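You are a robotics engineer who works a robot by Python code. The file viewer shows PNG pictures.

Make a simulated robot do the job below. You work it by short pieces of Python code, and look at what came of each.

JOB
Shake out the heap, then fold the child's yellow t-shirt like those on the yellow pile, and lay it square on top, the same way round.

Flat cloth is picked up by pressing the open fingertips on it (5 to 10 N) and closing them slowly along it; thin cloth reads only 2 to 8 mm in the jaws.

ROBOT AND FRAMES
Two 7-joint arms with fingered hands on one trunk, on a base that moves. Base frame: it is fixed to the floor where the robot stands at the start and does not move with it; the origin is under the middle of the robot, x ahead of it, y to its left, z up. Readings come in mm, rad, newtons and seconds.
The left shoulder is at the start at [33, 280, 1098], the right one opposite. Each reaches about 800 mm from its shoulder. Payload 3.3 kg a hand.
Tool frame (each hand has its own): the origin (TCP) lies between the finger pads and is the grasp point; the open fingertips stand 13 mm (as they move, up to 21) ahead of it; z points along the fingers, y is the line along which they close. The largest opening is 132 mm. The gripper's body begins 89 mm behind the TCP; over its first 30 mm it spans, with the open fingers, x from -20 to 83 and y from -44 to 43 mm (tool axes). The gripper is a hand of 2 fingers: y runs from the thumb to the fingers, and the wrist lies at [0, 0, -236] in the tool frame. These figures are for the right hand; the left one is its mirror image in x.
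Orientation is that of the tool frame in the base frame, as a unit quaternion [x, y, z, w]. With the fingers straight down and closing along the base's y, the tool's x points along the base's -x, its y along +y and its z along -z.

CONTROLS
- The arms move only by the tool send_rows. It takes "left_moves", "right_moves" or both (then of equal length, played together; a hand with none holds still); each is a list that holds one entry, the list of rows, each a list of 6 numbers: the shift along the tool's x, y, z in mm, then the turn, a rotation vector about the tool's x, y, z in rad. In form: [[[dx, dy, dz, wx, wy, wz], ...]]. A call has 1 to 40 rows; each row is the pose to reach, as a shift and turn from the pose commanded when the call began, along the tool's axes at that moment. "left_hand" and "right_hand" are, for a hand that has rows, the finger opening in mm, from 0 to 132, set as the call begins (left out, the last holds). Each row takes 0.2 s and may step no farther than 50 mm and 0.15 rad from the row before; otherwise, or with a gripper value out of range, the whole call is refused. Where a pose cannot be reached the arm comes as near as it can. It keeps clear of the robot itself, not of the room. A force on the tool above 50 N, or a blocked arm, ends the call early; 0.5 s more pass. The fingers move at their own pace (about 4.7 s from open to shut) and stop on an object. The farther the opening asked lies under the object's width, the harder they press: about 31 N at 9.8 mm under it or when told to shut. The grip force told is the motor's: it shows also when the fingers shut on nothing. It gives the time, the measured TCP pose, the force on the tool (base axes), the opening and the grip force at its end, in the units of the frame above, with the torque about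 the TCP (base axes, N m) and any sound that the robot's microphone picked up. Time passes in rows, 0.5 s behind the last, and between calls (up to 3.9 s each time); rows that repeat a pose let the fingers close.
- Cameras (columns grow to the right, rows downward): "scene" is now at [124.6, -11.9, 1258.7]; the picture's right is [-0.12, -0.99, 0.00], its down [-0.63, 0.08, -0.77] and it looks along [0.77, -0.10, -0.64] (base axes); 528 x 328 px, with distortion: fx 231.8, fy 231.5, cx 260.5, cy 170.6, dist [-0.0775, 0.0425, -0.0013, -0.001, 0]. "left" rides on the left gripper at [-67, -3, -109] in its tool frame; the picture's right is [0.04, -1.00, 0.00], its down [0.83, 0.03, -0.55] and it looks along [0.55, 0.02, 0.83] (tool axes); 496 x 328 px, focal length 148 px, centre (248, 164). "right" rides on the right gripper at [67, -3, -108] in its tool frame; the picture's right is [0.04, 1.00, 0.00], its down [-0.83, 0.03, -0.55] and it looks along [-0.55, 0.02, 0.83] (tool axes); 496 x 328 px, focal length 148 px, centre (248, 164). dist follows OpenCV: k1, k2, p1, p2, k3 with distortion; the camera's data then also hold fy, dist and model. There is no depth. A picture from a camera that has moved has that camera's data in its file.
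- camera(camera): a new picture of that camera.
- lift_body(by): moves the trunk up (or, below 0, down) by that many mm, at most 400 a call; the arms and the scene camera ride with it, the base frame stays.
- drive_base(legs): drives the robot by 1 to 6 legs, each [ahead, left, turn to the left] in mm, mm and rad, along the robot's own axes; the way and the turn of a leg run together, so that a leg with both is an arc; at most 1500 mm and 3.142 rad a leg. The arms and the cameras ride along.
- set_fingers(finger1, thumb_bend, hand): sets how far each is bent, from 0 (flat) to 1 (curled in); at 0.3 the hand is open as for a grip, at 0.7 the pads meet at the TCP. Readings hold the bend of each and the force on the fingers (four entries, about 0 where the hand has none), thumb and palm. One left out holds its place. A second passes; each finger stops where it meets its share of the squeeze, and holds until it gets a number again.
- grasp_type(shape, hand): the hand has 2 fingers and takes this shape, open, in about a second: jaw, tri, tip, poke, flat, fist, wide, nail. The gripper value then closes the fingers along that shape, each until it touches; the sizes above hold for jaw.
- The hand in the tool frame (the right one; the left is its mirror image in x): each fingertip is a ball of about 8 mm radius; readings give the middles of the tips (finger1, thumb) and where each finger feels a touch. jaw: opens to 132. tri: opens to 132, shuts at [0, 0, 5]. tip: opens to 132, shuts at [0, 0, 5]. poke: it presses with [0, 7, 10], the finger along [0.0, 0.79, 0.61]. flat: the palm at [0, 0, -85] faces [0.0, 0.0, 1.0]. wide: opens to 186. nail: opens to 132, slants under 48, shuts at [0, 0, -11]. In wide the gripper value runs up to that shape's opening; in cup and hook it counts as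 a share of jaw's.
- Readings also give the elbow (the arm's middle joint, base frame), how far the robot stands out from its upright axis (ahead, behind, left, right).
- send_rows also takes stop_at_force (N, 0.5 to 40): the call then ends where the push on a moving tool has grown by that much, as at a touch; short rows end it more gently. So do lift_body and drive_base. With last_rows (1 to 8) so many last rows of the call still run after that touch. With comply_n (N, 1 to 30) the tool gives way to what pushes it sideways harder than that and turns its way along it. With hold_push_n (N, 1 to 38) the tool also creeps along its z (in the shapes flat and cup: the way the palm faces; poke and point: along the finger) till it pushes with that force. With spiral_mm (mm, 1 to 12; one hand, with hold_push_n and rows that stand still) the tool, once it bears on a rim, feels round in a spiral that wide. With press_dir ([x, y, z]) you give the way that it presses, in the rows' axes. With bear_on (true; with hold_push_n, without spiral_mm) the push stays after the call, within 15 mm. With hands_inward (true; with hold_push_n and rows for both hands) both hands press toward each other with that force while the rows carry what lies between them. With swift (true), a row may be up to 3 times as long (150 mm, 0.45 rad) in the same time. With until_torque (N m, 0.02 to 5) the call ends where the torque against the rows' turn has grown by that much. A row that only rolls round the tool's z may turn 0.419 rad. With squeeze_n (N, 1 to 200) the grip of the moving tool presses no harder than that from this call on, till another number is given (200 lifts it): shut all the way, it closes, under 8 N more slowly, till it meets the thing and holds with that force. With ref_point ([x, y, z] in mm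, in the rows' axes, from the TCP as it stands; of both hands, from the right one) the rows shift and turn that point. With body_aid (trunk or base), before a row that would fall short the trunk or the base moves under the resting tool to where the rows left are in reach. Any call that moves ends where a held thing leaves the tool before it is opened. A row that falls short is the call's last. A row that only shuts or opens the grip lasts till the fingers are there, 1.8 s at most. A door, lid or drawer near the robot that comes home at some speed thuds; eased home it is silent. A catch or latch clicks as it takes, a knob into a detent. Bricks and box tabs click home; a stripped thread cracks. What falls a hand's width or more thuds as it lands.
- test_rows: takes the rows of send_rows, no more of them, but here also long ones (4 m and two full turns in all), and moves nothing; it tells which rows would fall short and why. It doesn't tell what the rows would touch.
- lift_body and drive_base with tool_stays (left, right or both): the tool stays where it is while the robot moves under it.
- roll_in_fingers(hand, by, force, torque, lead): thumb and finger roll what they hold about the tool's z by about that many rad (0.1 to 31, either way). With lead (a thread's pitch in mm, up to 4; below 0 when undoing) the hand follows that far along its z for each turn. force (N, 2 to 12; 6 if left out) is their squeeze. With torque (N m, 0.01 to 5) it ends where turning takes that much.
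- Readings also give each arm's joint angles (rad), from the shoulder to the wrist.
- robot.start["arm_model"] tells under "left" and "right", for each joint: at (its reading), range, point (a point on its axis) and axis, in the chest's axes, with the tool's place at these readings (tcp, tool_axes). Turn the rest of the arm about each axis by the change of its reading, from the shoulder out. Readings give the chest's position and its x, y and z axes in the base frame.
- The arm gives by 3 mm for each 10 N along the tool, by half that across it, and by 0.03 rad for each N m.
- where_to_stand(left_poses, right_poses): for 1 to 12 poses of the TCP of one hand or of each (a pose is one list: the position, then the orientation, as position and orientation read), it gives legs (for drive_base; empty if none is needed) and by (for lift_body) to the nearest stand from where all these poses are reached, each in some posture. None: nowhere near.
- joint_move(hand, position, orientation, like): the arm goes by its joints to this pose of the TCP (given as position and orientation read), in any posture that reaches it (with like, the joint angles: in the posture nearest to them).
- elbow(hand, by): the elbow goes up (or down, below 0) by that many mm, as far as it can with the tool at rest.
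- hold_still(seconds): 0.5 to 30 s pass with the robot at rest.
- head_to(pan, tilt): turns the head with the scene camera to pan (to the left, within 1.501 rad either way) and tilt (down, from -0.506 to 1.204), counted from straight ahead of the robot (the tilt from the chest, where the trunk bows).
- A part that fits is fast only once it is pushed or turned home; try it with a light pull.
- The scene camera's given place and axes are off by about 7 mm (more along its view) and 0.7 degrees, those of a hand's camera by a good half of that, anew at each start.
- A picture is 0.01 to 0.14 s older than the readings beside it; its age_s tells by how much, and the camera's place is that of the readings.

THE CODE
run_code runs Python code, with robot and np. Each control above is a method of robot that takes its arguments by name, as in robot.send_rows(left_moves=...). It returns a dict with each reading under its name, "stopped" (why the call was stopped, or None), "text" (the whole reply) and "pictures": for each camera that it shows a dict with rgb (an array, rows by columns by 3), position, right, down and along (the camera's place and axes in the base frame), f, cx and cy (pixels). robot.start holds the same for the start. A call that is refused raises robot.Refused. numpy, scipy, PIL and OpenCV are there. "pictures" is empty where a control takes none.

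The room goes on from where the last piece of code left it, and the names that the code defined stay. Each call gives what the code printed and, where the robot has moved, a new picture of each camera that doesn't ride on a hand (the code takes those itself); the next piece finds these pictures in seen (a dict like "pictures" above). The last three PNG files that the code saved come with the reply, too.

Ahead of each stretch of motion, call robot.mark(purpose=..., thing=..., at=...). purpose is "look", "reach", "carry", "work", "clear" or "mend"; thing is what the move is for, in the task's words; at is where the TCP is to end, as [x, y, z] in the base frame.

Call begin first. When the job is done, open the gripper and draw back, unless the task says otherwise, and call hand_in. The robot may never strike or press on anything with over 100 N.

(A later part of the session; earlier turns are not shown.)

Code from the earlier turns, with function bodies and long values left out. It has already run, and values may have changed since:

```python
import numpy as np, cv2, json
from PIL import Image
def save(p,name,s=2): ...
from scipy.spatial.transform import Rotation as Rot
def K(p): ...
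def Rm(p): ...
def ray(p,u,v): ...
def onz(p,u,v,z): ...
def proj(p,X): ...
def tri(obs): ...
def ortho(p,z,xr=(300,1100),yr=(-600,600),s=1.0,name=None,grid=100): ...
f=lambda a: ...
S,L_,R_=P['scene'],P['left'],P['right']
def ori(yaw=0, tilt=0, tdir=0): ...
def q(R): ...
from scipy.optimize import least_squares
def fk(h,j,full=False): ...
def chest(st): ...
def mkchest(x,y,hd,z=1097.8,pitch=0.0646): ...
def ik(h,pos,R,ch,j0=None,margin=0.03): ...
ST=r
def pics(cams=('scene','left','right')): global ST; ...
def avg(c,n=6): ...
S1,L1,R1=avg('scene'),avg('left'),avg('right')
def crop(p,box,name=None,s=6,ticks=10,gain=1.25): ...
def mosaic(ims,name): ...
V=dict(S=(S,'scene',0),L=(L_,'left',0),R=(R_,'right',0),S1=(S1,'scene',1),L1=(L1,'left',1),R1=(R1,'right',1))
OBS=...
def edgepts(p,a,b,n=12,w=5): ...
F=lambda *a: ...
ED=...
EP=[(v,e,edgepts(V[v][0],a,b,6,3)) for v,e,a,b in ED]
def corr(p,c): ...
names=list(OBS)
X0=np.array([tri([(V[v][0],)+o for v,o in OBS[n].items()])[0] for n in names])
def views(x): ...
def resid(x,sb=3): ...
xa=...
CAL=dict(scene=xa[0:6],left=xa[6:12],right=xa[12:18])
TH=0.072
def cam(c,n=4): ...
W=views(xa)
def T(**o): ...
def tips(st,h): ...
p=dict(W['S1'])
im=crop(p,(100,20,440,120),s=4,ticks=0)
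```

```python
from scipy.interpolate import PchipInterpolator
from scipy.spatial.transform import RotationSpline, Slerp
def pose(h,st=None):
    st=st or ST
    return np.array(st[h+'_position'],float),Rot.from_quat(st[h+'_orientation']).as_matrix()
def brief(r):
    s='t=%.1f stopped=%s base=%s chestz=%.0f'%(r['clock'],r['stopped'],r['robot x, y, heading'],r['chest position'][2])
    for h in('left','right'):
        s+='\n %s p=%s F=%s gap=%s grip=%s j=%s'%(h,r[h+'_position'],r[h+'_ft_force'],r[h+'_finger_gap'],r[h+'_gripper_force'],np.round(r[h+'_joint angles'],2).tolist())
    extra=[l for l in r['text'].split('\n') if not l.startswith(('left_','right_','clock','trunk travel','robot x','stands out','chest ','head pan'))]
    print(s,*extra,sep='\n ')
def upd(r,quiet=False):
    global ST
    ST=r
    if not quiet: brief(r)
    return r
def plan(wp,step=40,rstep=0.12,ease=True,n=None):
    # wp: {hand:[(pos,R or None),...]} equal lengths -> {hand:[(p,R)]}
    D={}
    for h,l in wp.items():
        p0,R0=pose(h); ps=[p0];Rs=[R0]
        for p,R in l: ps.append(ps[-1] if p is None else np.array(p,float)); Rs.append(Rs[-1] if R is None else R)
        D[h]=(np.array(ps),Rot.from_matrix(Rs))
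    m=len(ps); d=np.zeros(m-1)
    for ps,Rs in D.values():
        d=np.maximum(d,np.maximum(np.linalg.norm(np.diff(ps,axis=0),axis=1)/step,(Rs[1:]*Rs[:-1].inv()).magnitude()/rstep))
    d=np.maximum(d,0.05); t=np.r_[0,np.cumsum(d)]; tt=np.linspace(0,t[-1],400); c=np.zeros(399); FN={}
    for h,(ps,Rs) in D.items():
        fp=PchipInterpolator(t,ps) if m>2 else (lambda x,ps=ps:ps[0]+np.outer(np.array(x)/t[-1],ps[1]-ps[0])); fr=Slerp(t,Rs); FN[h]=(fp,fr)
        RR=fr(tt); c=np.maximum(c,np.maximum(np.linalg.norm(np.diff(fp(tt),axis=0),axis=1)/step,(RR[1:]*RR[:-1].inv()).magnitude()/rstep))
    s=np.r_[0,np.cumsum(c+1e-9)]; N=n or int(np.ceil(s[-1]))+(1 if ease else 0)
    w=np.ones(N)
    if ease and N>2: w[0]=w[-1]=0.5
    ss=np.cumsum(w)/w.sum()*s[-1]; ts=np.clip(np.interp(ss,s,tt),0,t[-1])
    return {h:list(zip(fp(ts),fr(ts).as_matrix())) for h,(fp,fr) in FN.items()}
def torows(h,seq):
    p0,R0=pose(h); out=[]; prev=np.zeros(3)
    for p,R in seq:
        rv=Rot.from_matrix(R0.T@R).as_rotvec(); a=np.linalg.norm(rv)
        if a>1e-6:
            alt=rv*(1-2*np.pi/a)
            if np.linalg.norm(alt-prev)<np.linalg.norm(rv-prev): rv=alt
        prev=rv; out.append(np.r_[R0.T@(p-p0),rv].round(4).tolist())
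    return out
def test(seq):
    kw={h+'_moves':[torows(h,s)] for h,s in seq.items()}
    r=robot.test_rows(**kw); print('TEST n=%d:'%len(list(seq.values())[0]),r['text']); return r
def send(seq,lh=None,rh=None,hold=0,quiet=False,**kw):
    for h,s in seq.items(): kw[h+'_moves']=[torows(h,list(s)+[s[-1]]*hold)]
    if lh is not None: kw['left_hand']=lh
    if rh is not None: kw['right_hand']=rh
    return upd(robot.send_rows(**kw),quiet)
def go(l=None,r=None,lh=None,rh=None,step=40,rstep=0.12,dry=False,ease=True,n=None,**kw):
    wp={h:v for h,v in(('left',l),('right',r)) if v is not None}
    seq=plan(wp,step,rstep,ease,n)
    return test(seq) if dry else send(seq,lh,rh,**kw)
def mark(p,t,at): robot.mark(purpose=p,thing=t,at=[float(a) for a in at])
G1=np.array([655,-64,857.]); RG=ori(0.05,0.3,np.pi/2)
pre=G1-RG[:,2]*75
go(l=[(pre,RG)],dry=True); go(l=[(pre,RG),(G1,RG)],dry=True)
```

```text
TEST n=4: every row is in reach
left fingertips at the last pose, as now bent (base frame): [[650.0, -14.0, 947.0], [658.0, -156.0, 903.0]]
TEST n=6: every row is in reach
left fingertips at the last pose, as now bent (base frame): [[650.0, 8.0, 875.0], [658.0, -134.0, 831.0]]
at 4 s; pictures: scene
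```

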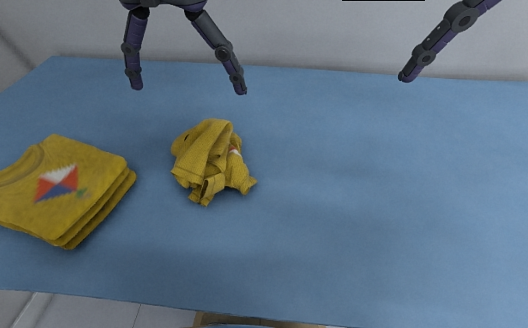

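```python
mark('reach','hem corner of the t-shirt',G1)
r=go(l=[(pre,RG)],lh=40,step=10)
print(r['left_fingertips'],tips(r,'left'))
Lp=cam('left');Sp=cam('scene');Rp=cam('right')
def draw(p,pts,box=None,s=3,name=None,ticks=20):
    box=box or (0,0,p['rgb'].shape[1],p['rgb'].shape[0]); im=crop(p,box,s=s,ticks=ticks)
    for X in pts:
        u,v=proj(p,X)[0]; cv2.circle(im,(int((u-box[0]+.5)*s),int((v-box[1]+.5)*s)),4,(255,0,255),1)
    if name: Image.fromarray(im).save(name)
    return im
pts=list(tips(r,'left')+RG[:,2]*75)
draw(Lp,pts,(140,40,360,260),5,'a.png');draw(Sp,pts,(140,80,300,220),7,'b.png')
```

```text
t=7.2 stopped=None base=[292.2, -240.5, 0.089] chestz=1098
 left p=[654.8, -86.6, 928.3] F=[0.3, -0.3, 0.2] gap=40.0 grip=0.1 j=[2.41, -0.17, -2.13, 1.62, -1.22, 0.75, -1.6]
 right p=[662.4, -420.2, 1099.9] F=[0.3, 0.1, -0.1] gap=131.9 grip=0.1 j=[2.84, 0.23, -2.26, 1.61, -1.34, 1.14, 1.08]
 left joints allow a turn about the tool's z of: [1.571, -4.712]
[[-0.6, 28.1, 4.9], [0.3, -29.0, 4.9]] [[ 654.0369  -58.3003  931.8393]
 [ 655.9145 -112.8763  915.1314]]
at 7 s; pictures: scene, a.png, b.png
```

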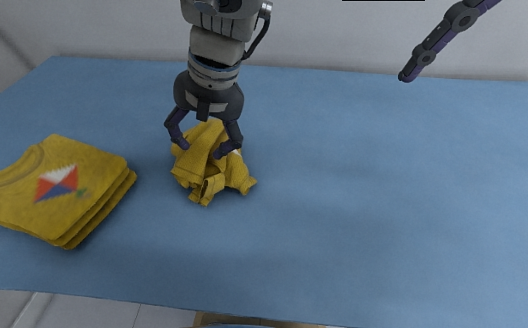

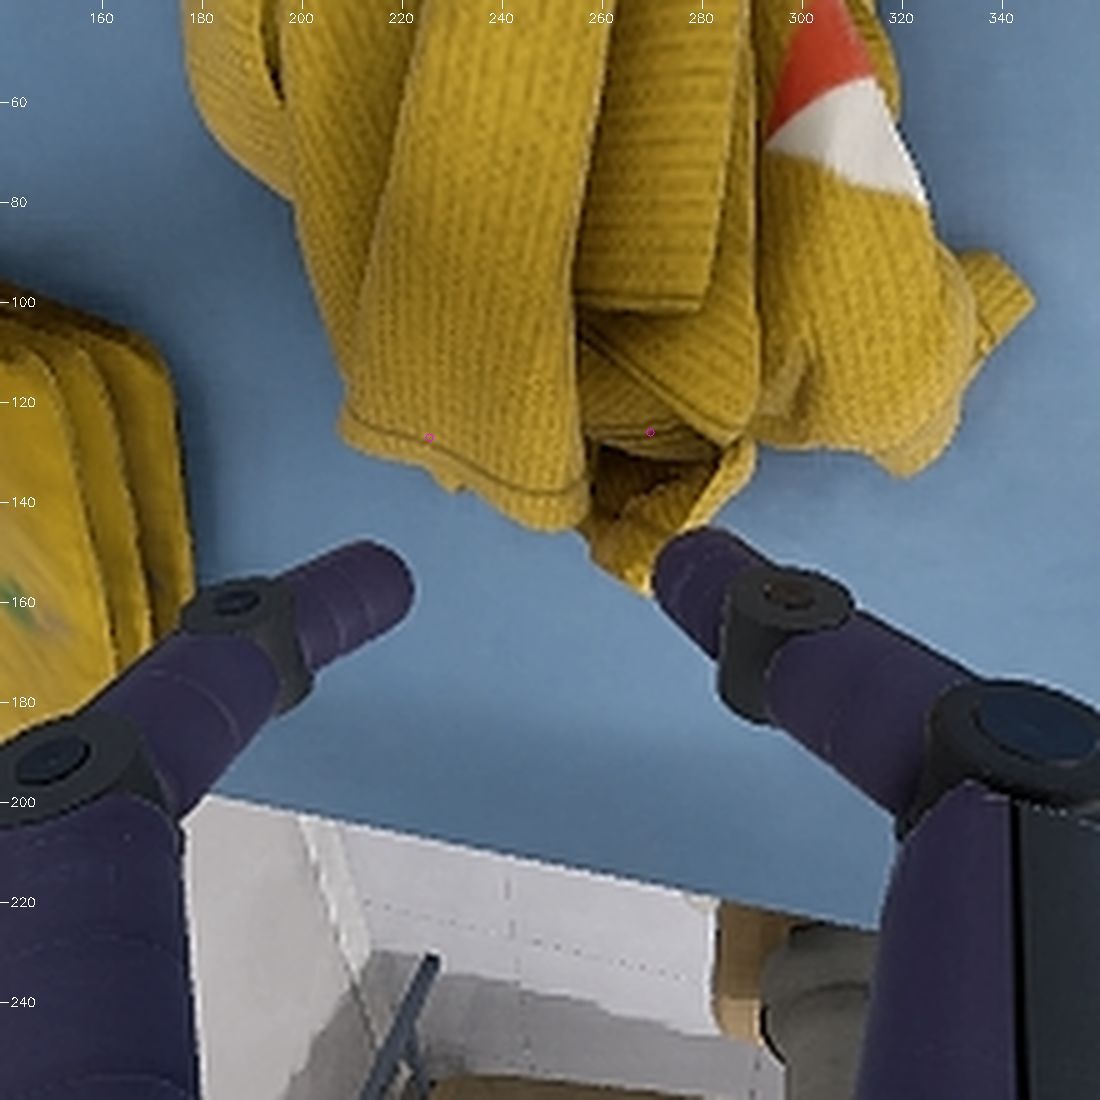

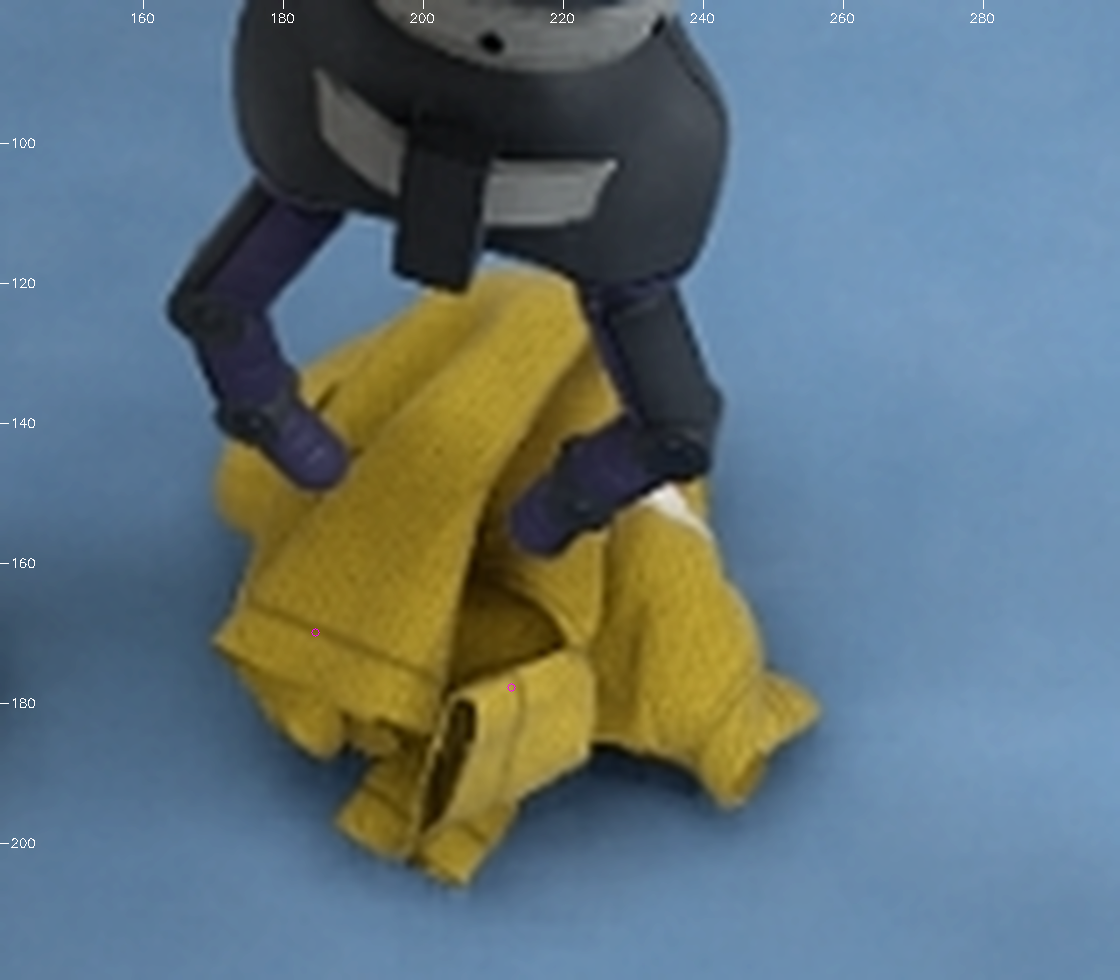

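```python
G1=np.array([654,-62,857.])
r=go(l=[(G1,RG)],step=20)
Lp=cam('left',2);Sp=cam('scene',2)
a=draw(Lp,[],(160,80,340,240),5)
r=go(l=[(G1,RG)],lh=0,n=1,hold=2)
Lp=cam('left',2);Sp=cam('scene',2)
mosaic([a,draw(Lp,[],(160,80,340,240),5)],'a.png');draw(Sp,[],(140,100,300,220),7,'b.png')
```

```text
t=9.2 stopped=None base=[292.2, -240.5, 0.089] chestz=1098
 left p=[653.6, -61.5, 858.8] F=[-0.1, -0.3, 0.1] gap=40.0 grip=0.0 j=[2.25, -0.11, -2.18, 1.73, -1.15, 0.53, -1.5]
 right p=[662.4, -420.1, 1099.9] F=[0.2, 0.1, -0.1] gap=131.9 grip=0.1 j=[2.84, 0.23, -2.26, 1.61, -1.34, 1.14, 1.08]
 left joints allow a turn about the tool's z of: [1.571, -4.538]
t=10.3 stopped=None base=[292.2, -240.5, 0.089] chestz=1098
 left p=[653.8, -61.7, 856.5] F=[0.0, -0.3, -0.3] gap=15.6 grip=0.1 j=[2.24, -0.12, -2.18, 1.72, -1.16, 0.54, -1.5]
 right p=[662.4, -420.2, 1099.9] F=[-0.1, 0.0, 0.2] gap=131.9 grip=0.1 j=[2.84, 0.23, -2.26, 1.61, -1.34, 1.14, 1.08]
 left joints allow a turn about the tool's z of: [1.571, -4.538]
at 11 s; pictures: scene, a.png, b.png
```

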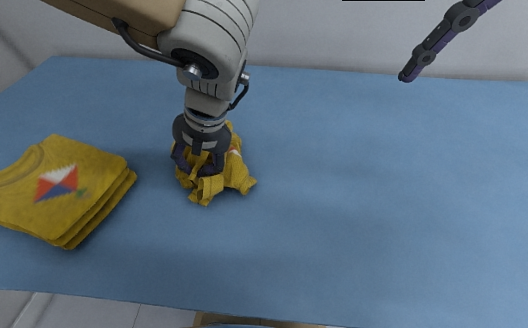

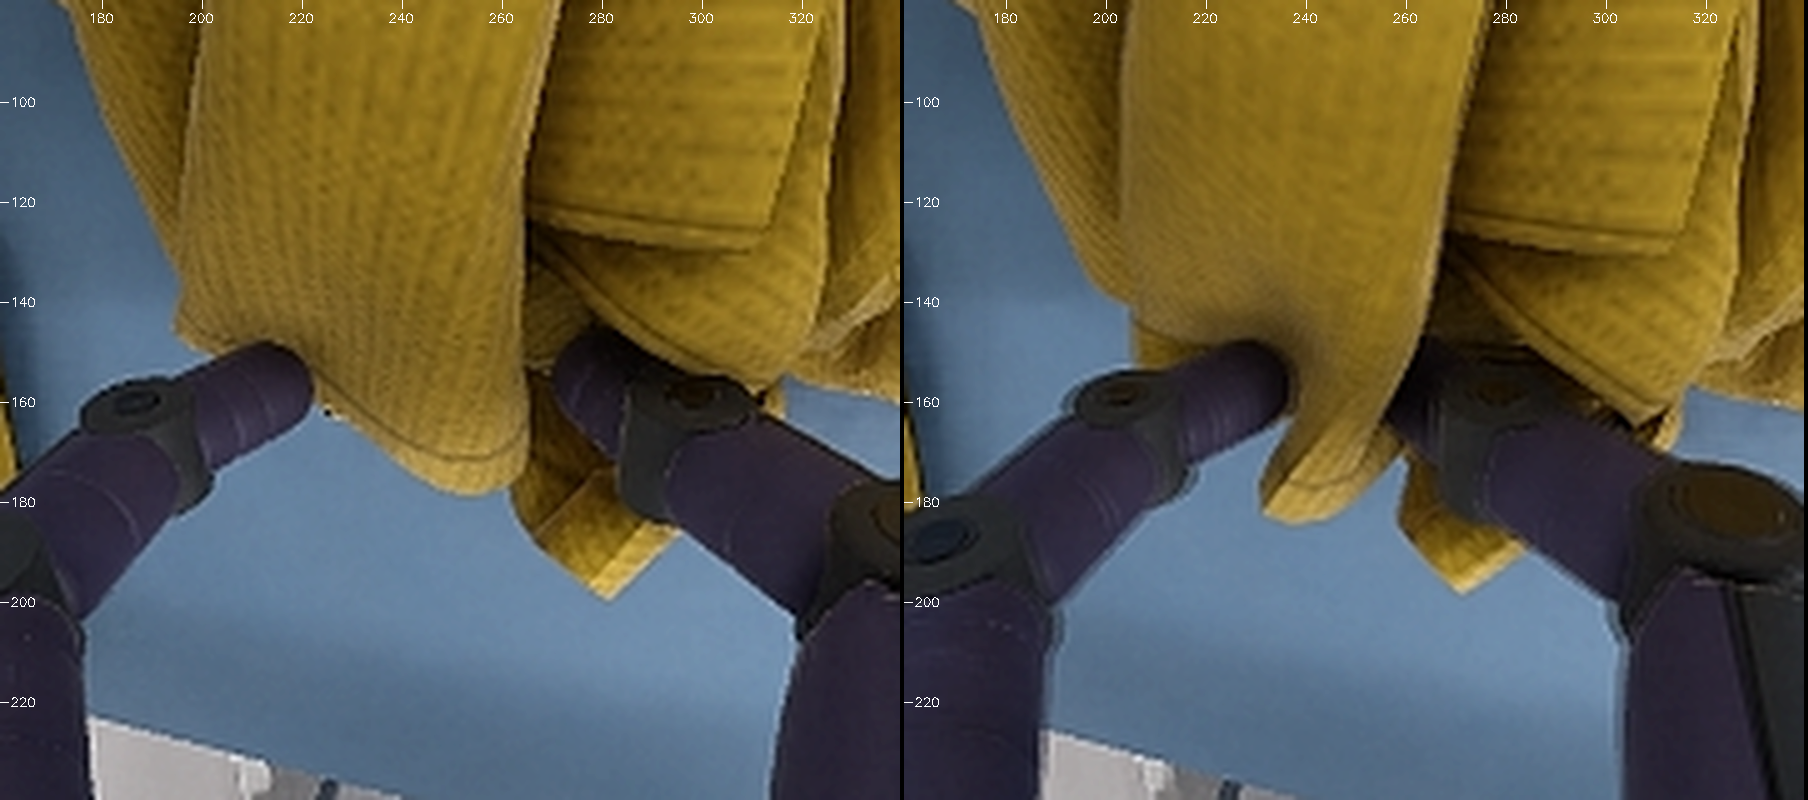

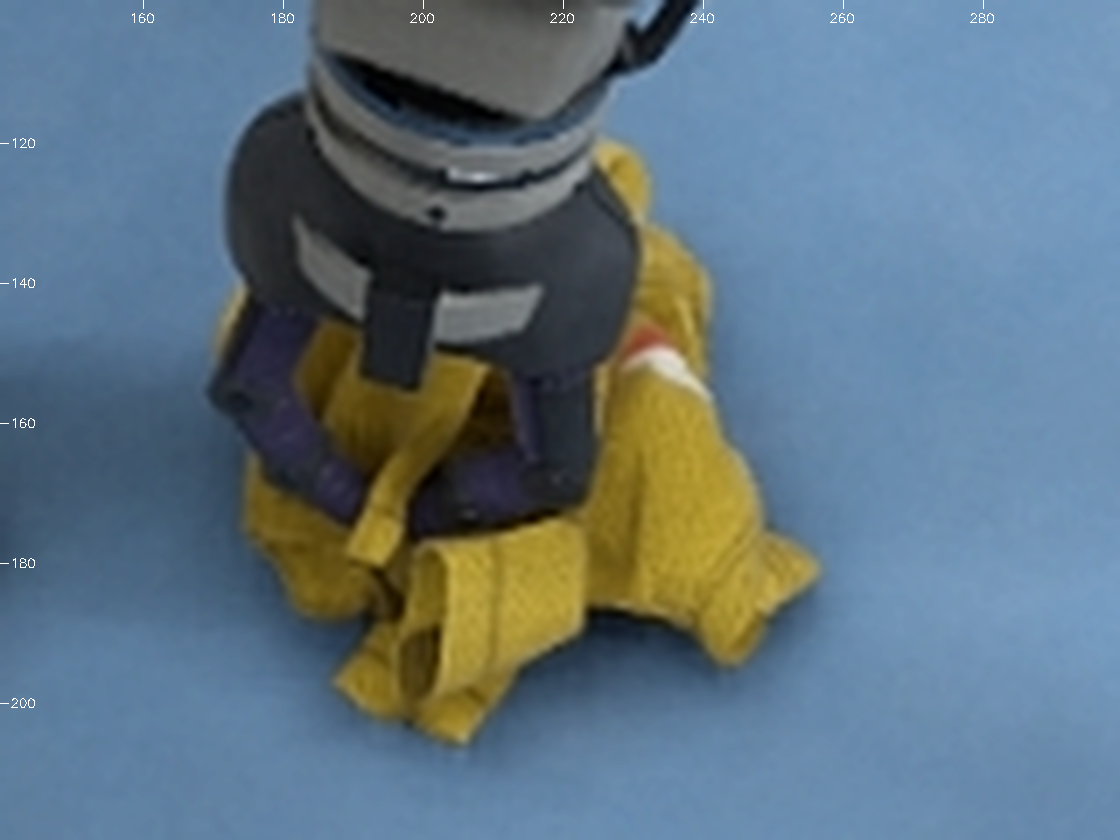

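```python
UH=np.array([np.cos(TH),np.sin(TH),0]);WH=np.array([-np.sin(TH),np.cos(TH),0]);D0=417.
def tf(u,v,z): return UH*(D0+u)+WH*v+np.array([0,0,z])
def ft(X): X=np.array(X,float); return np.round([X@UH-D0,X@WH,X[2]],1)
def O(yaw=0,tilt=0,tdir=0): return ori(yaw+TH,tilt,tdir+TH)
def ortho(p,z,xr=(-50,750),yr=(-800,400),s=1.0,name=None,grid=100,gain=1.2):
    xs=np.arange(xr[1],xr[0],-1/s); ys=np.arange(yr[1],yr[0],-1/s)
    YY,XX=np.meshgrid(ys,xs)
    X=(XX.ravel()[:,None]+D0)*UH+YY.ravel()[:,None]*WH+np.array([0,0,z])
    uv=proj(p,X).astype(np.float32)
    im=cv2.remap(p['rgb'],uv[:,0].reshape(XX.shape),uv[:,1].reshape(XX.shape),cv2.INTER_CUBIC)
    im=np.ascontiguousarray(np.clip(im*gain,0,255).astype(np.uint8))
    if grid:
        ov=im.copy()
        for x in range(int(np.ceil(xr[0]/grid)*grid),xr[1]+1,grid):
            r=int((xr[1]-x)*s); cv2.line(ov,(0,r),(im.shape[1],r),(255,255,255),1)
            for I in(im,ov): cv2.putText(I,str(x),(2,r-2),0,0.45,(255,0,0),1)
        for y in range(int(np.ceil(yr[0]/grid)*grid),yr[1]+1,grid):
            c=int((yr[1]-y)*s); cv2.line(ov,(c,0),(c,im.shape[0]),(255,255,255),1)
            for I in(im,ov): cv2.putText(I,str(y),(c+2,12),0,0.45,(255,0,0),1)
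        im=cv2.addWeighted(im,0.75,ov,0.25,0)
    if name: Image.fromarray(im).save(name)
    return im
r=robot.camera(camera='left'); print(r['text'][:600])
print(ft(pose('left')[0]),ft(pose('right')[0]))
for z,t in((1450,1.45),(1450,1.2),(1500,1.57)):
    go(l=[(tf(250,-110,1000),O(0,0.2,0)),(tf(300,-120,1250),O(-0.15,0.9,-0.15)),(tf(330,-130,z),O(-0.3,t,-0.3))],dry=True)
```

```text
taken
[ 230.7 -108.6  856.5] [ 213.5 -466.8 1099.9]
TEST n=17: every row is in reach
left fingertips at the last pose, as now bent (base frame): [[762.0, -68.0, 1449.0], [757.0, -84.0, 1450.0]]
TEST n=17: every row is in reach
left fingertips at the last pose, as now bent (base frame): [[761.0, -68.0, 1448.0], [757.0, -84.0, 1448.0]]
TEST n=18: every row is in reach
left fingertips at the last pose, as now bent (base frame): [[762.0, -68.0, 1500.0], [757.0, -84.0, 1500.0]]
at 12 s; pictures: scene
```

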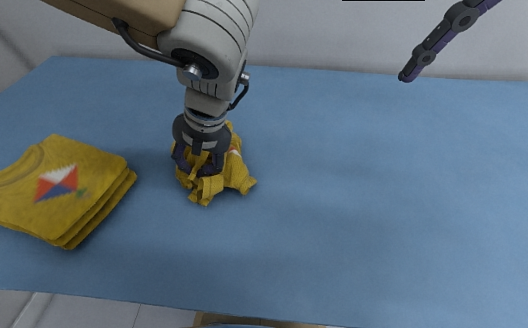

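```python
HP=tf(330,-130,1480); RH=O(-0.3,1.2,-0.3)
mark('work','shake out the heap',HP)
r=go(l=[(tf(250,-110,1000),O(0,0.2,0)),(tf(300,-120,1250),O(-0.15,0.8,-0.15)),(HP,RH)],step=45)
if r['left_finger_gap']>0.8 or True:
    Sp=cam('scene',2); Lp=cam('left',2); Rp=cam('right',2)
    save(Lp,'a.png',2); save(Rp,'b.png',2)
```

```text
t=15.2 stopped=None base=[292.2, -240.4, 0.089] chestz=1097
 left p=[752.8, -76.7, 1480.5] F=[-0.1, -0.3, -1.2] gap=0.0 grip=30.6 j=[2.97, -0.14, -2.4, 0.38, -1.04, 1.08, -2.44]
 right p=[662.3, -419.5, 1099.9] F=[0.1, 0.2, 0.0] gap=131.9 grip=0.0 j=[2.84, 0.23, -2.27, 1.61, -1.34, 1.14, 1.08]
 left joints allow a turn about the tool's z of: [0.524, -5.411]
at 16 s; pictures: scene, a.png, b.png
```

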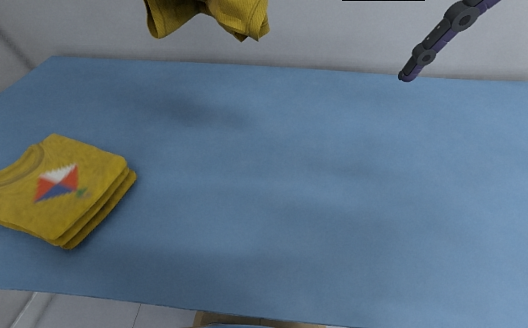

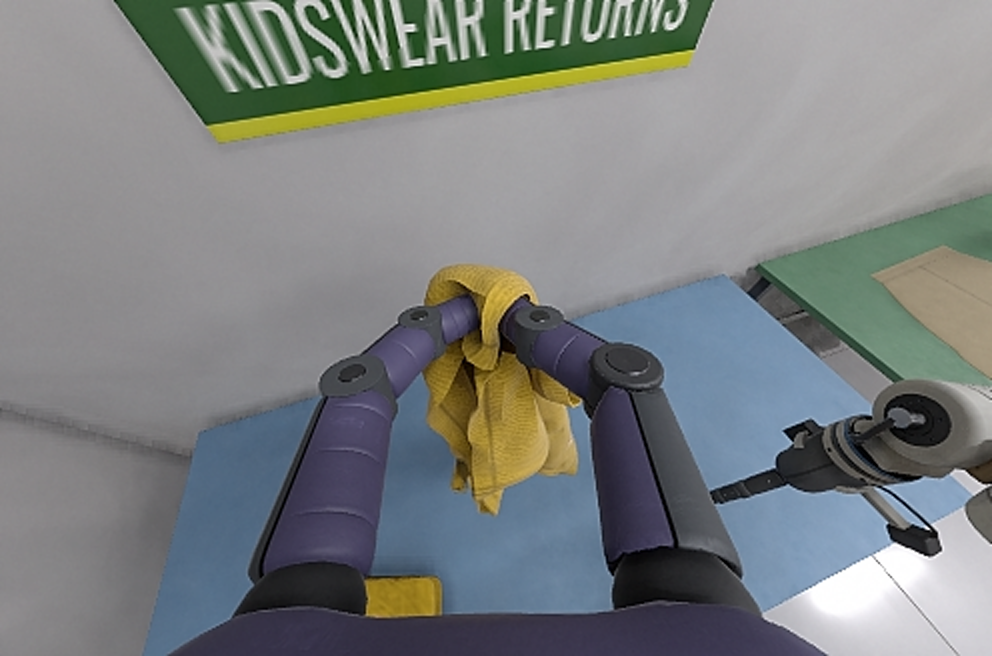

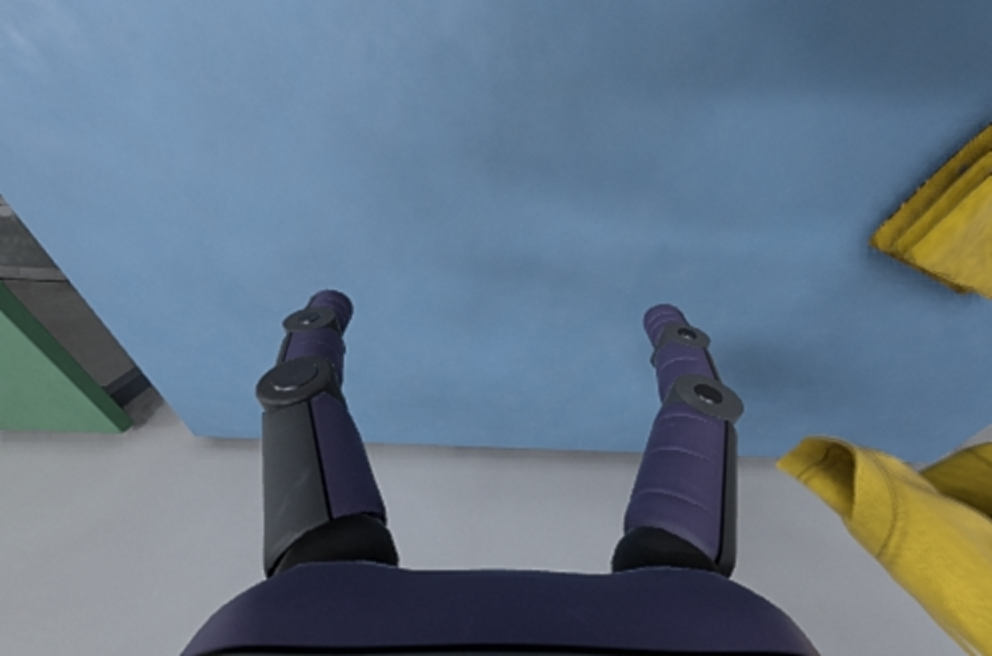

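```python
HP=tf(330,-130,1370)
mark('work','shake out the heap',HP)
seq=[(tf(330,-130,z),RH) for z in (1350,1470,1340,1470,1340,1460,1370,1370)]
r=send({'left':seq},swift=True)
mark('look','the hanging t-shirt',HP)
r=upd(robot.head_to(pan=0.25,tilt=0.25),True)
Sp=cam('scene',2); Lp=cam('left',2); Rp=cam('right',2)
draw(Sp,[pose('left')[0]],(160,0,380,328),4,'a.png'); save(Lp,'b.png',2);save(Rp,'c.png',2)
```

```text
t=16.9 stopped=None base=[292.2, -240.4, 0.089] chestz=1098
 left p=[753.4, -76.2, 1450.8] F=[0.6, -0.5, -1.1] gap=0.0 grip=30.9 j=[2.86, -0.25, -2.19, 0.04, -1.47, 0.9, -2.9]
 right p=[661.8, -419.8, 1100.2] F=[-0.3, -0.3, -0.4] gap=131.9 grip=0.0 j=[2.84, 0.23, -2.26, 1.61, -1.34, 1.14, 1.08]
 left hand out of reach, approached as far as the arm can: row 1 (row 1: joint 4, 5 at its end (1 is at the shoulder); short by 100.0 mm and 0.0 rad)
 left joints allow a turn about the tool's z of: [0.0, -5.76]
at 19 s; pictures: scene, a.png, b.png, c.png
```

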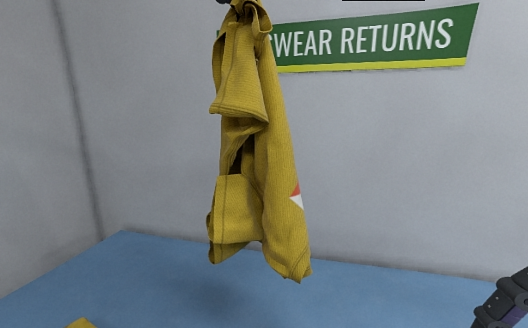

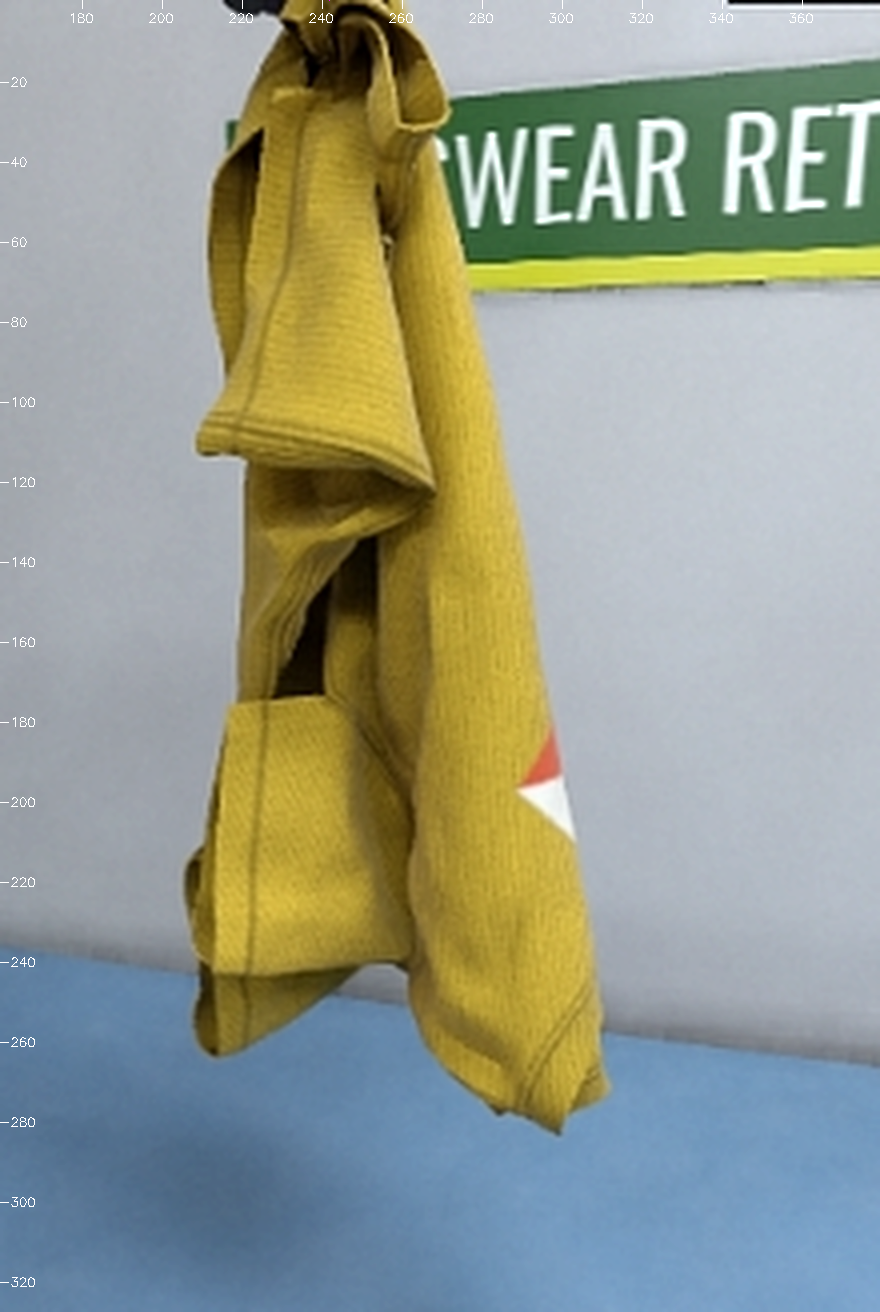

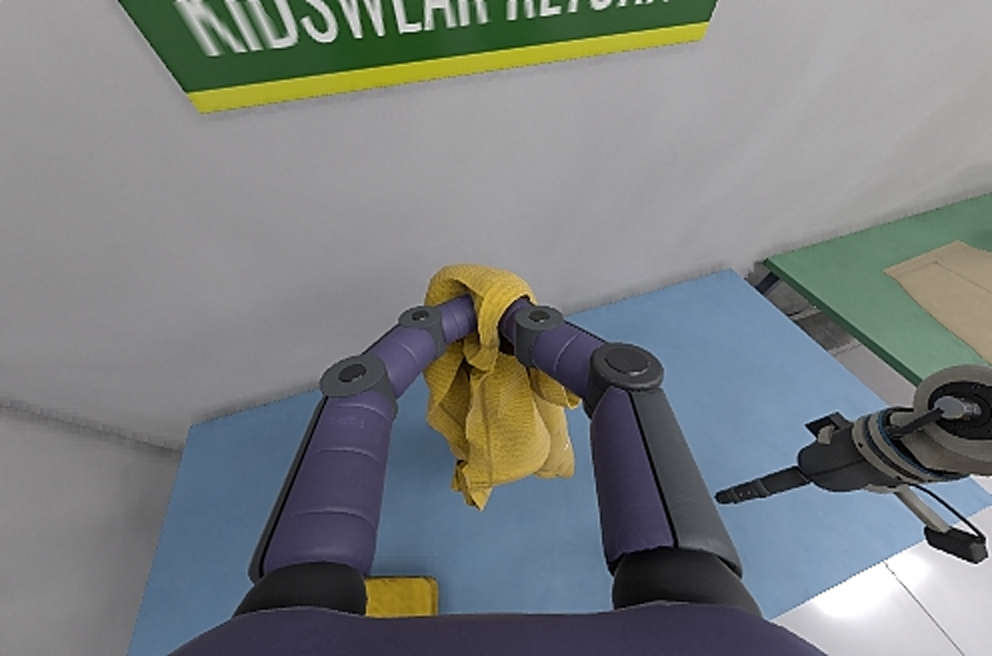

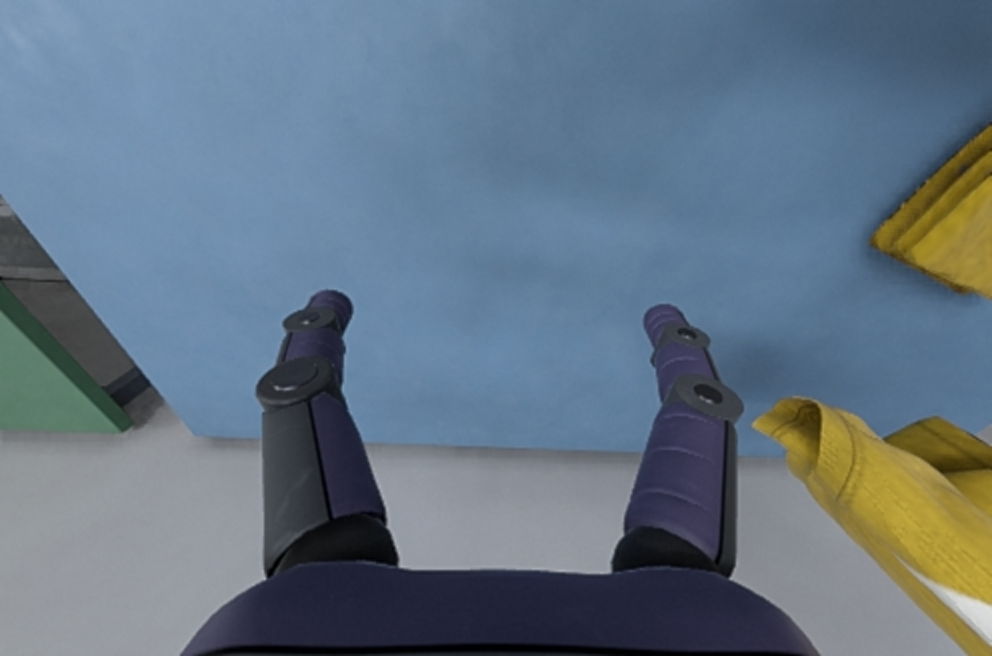

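```python
dz=-200
RA=O(0.2,0.75,-0.3); RB=O(1.9,0.35,-0.5)
wp=[(tf(305,-130,1490+dz),RA),(tf(270,-160,1340+dz),RB)]
seq=plan({'left':wp},step=45,rstep=0.14)
sh=[(tf(270,-160,z+dz),RB) for z in (1440,1440,1320,1320,1440,1440,1330,1330)]
test({'left':seq['left']+sh})
print(tri([(Sp,210,110),(Lp,488/2,505/2)]), tri([(Sp,312,271),(Rp,752/2,425/2)]))
```

```text
TEST n=27: left hand would fall short: row 1, 2, 3, 4, 5, 6, 7, 8, 9, 10, 11, 12, 13, 14, 15, 16, 17, 18, 19, 20, 21, 22 (row 1: joint 4, 5 at its end (1 is at the shoulder); short by 12.0 mm and 0.035 rad; another posture of the arm reaches the last pose; with body_aid the robot looks for a place from which the rows are in reach)
left fingertips at the last pose, as now bent (base frame): [[689.0, -115.0, 1122.0], [704.0, -109.0, 1126.0]]
(array([ 700.6,  -52.6, 1305.2]), [0.8, 0.8]) (array([ 774.8, -183.7, 1045.6]), [1.8, 1.8])
at 19 s; pictures: scene
```

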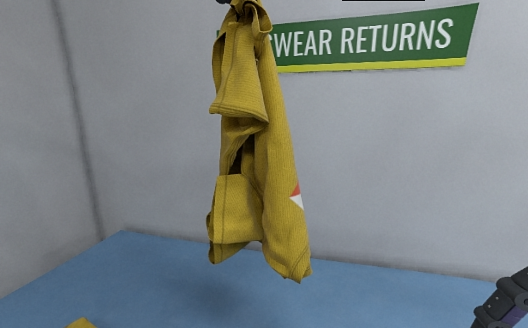

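```python
cp,cR=chest(ST); ch=(cp+[0,0,200],cR)
for z in (1440,1380,1320):
  for yaw in (1.9,):
    j,e,er=ik('left',tf(270,-160,z),O(yaw,0.35,-0.5),ch,[2.6,0.045,-2.14,1.2,-1.0,1.0,-0.0],margin=0.12); print(z,j.round(2),round(e,1),round(er,3))
for j4 in (0.04,0.2,0.3,0.4,0.6,1.0):
    T_,RR,pts=fk('left',[2.86,-0.25,-2.19,j4,-1.47,0.9,-2.9],True); print(j4,np.linalg.norm(pts[5]-pts[1]))
```

```text
1440 [ 2.85 -0.19 -2.45  0.82 -1.35  1.45 -0.36] 12.0 0.051
1380 [ 2.85  0.04 -2.15  1.26 -1.16  1.08  0.03] 0.0 0.0
1320 [ 2.74  0.18 -2.02  1.55 -1.09  0.83  0.23] 0.0 0.0
0.04 502.2555455329082
0.2 504.4513932502802
0.3 504.2643378428445
0.4 502.877721627608
0.6 496.5251309388187
1.0 469.8309057253995
at 19 s; pictures: none, as the robot has not moved
```

```python
RB=O(1.9,0.35,-0.5); HP=tf(270,-160,1400)
mark('mend','arm posture for shaking the t-shirt',HP)
r=upd(robot.lift_body(by=250))
j,e,er=ik('left',HP,RB,chest(ST),[2.7,0.1,-2.1,1.4,-1.1,0.9,0.1],margin=0.12); print(j,e,er)
r=upd(robot.joint_move(hand='left',position=HP.tolist(),orientation=q(RB),like=j.tolist()))
sh=[(tf(270,-160,z),RB) for z in (1310,1310,1420,1420,1310,1310,1420,1420,1330,1330)]
t=test({'left':sh})
if 'every row is in reach' in t['text']:
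    mark('work','shake out the heap',sh[-1][0])
    r=send({'left':sh},swift=True)
    mark('look','the hanging t-shirt',sh[-1][0])
    r=upd(robot.head_to(pan=0.15,tilt=0.8),True)
    Sp=cam('scene',2); Lp=cam('left',2); Rp=cam('right',2)
    draw(Sp,[pose('left')[0]],(140,0,400,328),4,'a.png'); save(Lp,'b.png',2);save(Rp,'c.png',2)
```

```text
t=22.1 stopped=None base=[292.2, -240.5, 0.089] chestz=1348
 left p=[755.0, -76.7, 1700.0] F=[0.0, -0.8, -0.9] gap=0.0 grip=31.3 j=[2.88, 0.04, -1.94, 0.69, -1.23, 0.58, -2.52]
 right p=[663.3, -419.7, 1349.5] F=[0.0, 0.6, 0.1] gap=131.9 grip=0.0 j=[2.71, 0.22, -2.22, 1.51, -1.47, 1.1, 0.97]
[ 2.7186  0.0936 -2.0954  1.3644 -1.1161  0.9519  0.111 ] 0.00011804722288837554 9.531291525084518e-07
Traceback (most recent call last):
  File "code19", line 6, in <module>
    r=upd(robot.joint_move(hand='left',position=HP.tolist(),orientation=q(RB),like=j.tolist()))
          ~~~~~~~~~~~~~~~~^^^^^^^^^^^^^^^^^^^^^^^^^^^^^^^^^^^^^^^^^^^^^^^^^^^^^^^^^^^^^^^^^^^^
Refused: it found no way there; nothing moved
at 22 s; pictures: scene
```

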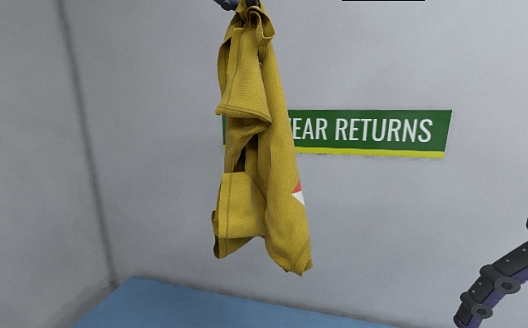

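```python
print(ST['chest axes'])
wp=[(tf(310,-135,1590),O(0.1,0.85,-0.3)),(HP,RB)]
seq=plan({'left':wp},step=45,rstep=0.14)
sh=[(tf(270,-160,z),RB) for z in (1310,1310,1420,1420,1310,1310,1420,1420,1330,1330)]
t=test({'left':seq['left']+sh})
```

```text
[[0.9963, 0.0855, -0.0057], [-0.0855, 0.9963, 0.0002], [0.0057, 0.0002, 1.0]]
TEST n=29: every row is in reach
left fingertips at the last pose, as now bent (base frame): [[689.0, -115.0, 1322.0], [704.0, -108.0, 1326.0]]
at 22 s; pictures: scene
```

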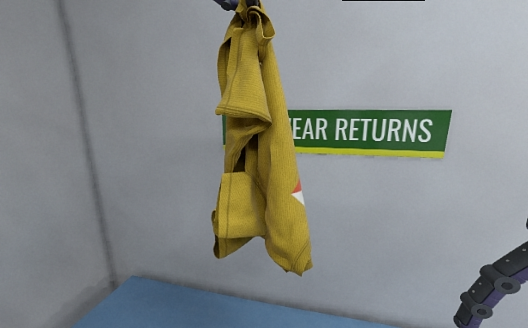

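```python
mark('work','shake out the heap',sh[-1][0])
r=send({'left':seq['left']+sh},swift=True)
mark('look','the hanging t-shirt',sh[-1][0])
r=upd(robot.head_to(pan=0.15,tilt=0.85),True)
Sp=cam('scene',2); Lp=cam('left',2); Rp=cam('right',2)
draw(Sp,[pose('left')[0]],(140,40,400,300),4,'a.png'); save(Lp,'b.png',2);save(Rp,'c.png',2)
```

```text
t=28.9 stopped=None base=[292.1, -240.5, 0.089] chestz=1348
 left p=[696.7, -110.4, 1329.8] F=[0.4, -0.2, -0.5] gap=0.0 grip=30.8 j=[2.55, 0.23, -1.91, 1.64, -1.15, 0.65, 0.26]
 right p=[663.0, -420.1, 1349.7] F=[0.1, -0.1, 0.3] gap=131.9 grip=0.1 j=[2.71, 0.22, -2.22, 1.51, -1.47, 1.1, 0.97]
 left joints allow a turn about the tool's z of: [3.665, -2.793]
at 30 s; pictures: scene, a.png, b.png, c.png
```

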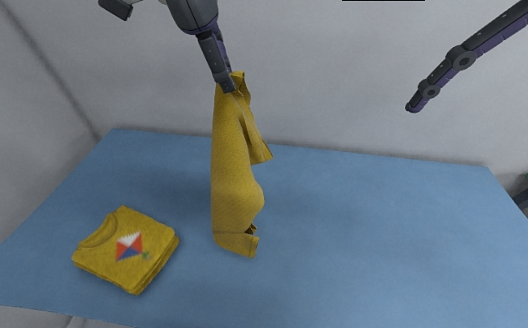

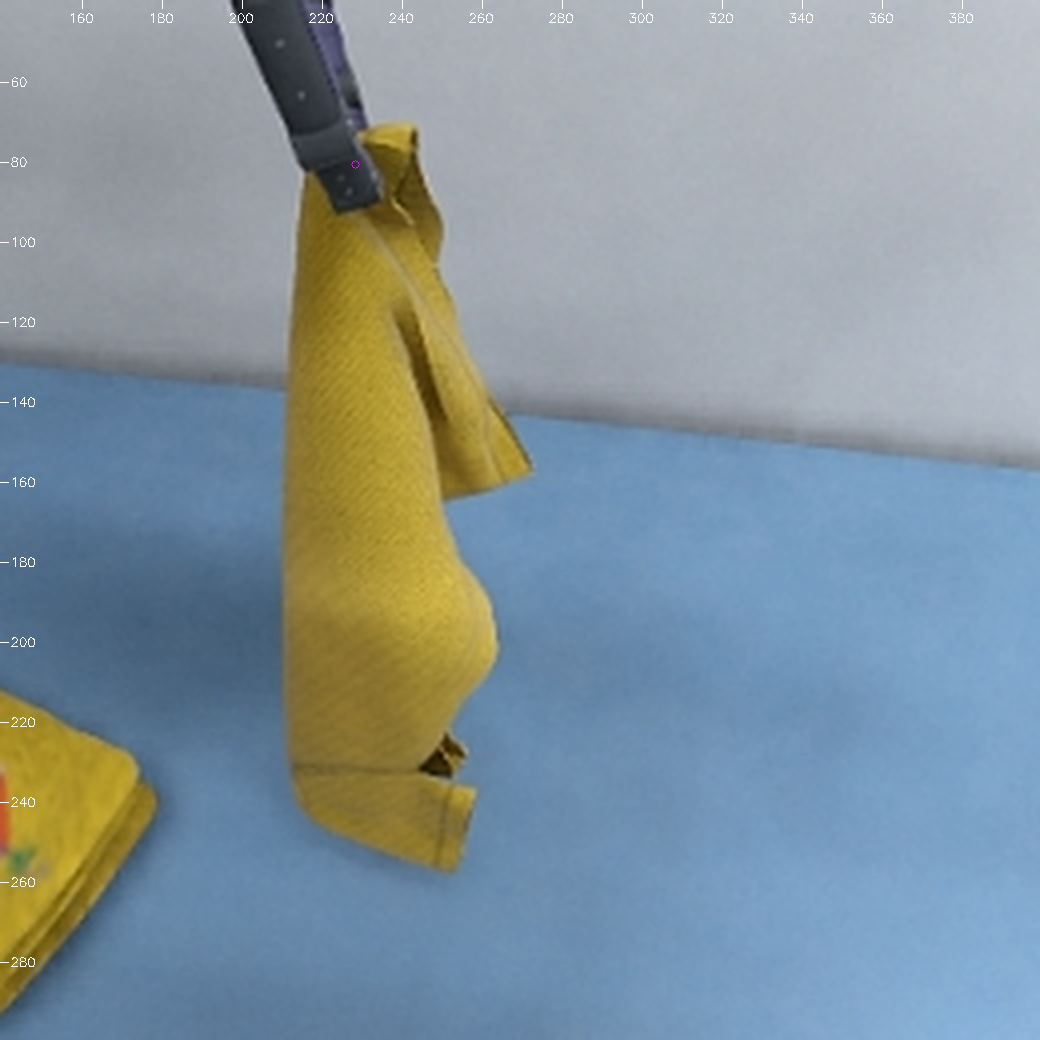

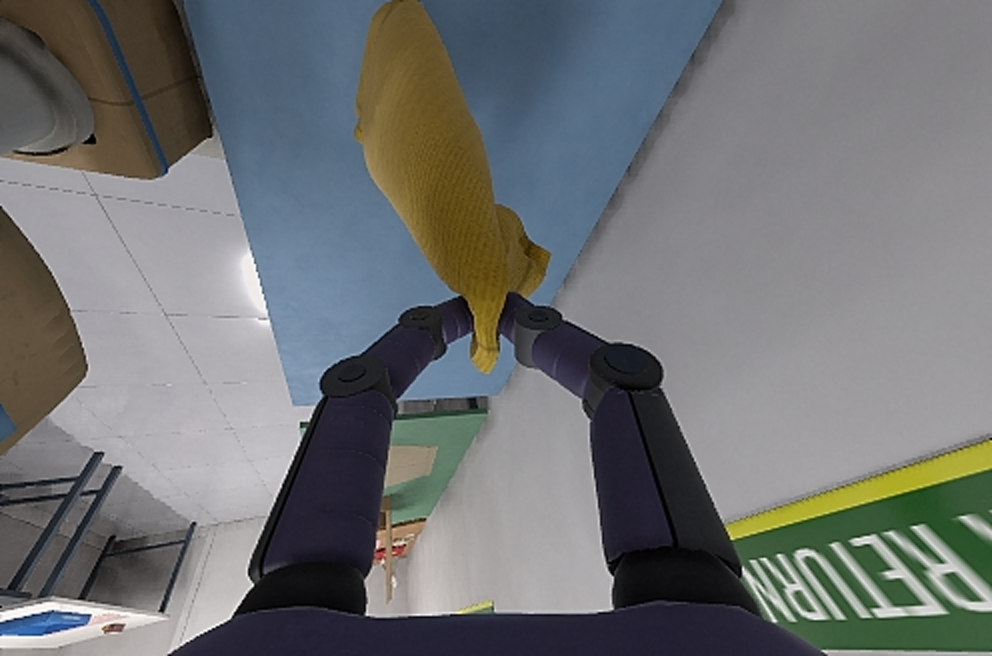

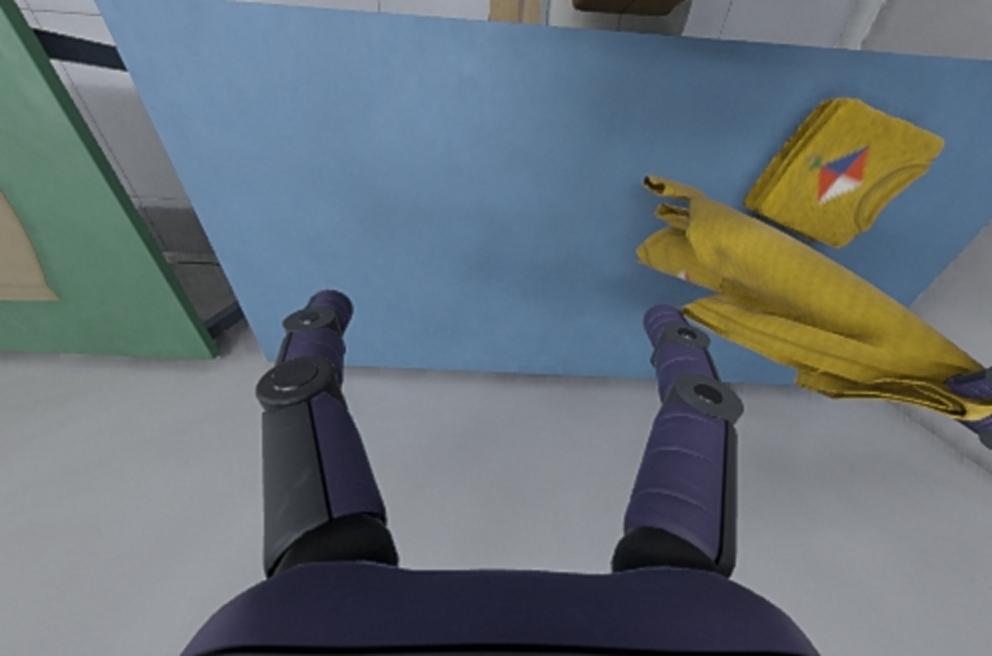

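```python
Sp=cam('scene',6); Lp=cam('left',4); Rp=cam('right',6)
crop(Sp,(200,60,290,265),'a.png',7); crop(Rp,(310,75,496,225),'b.png',8); crop(Lp,(165,0,290,195),'c.png',6)
```

```text
at 30 s; pictures: a.png, b.png, c.png
```

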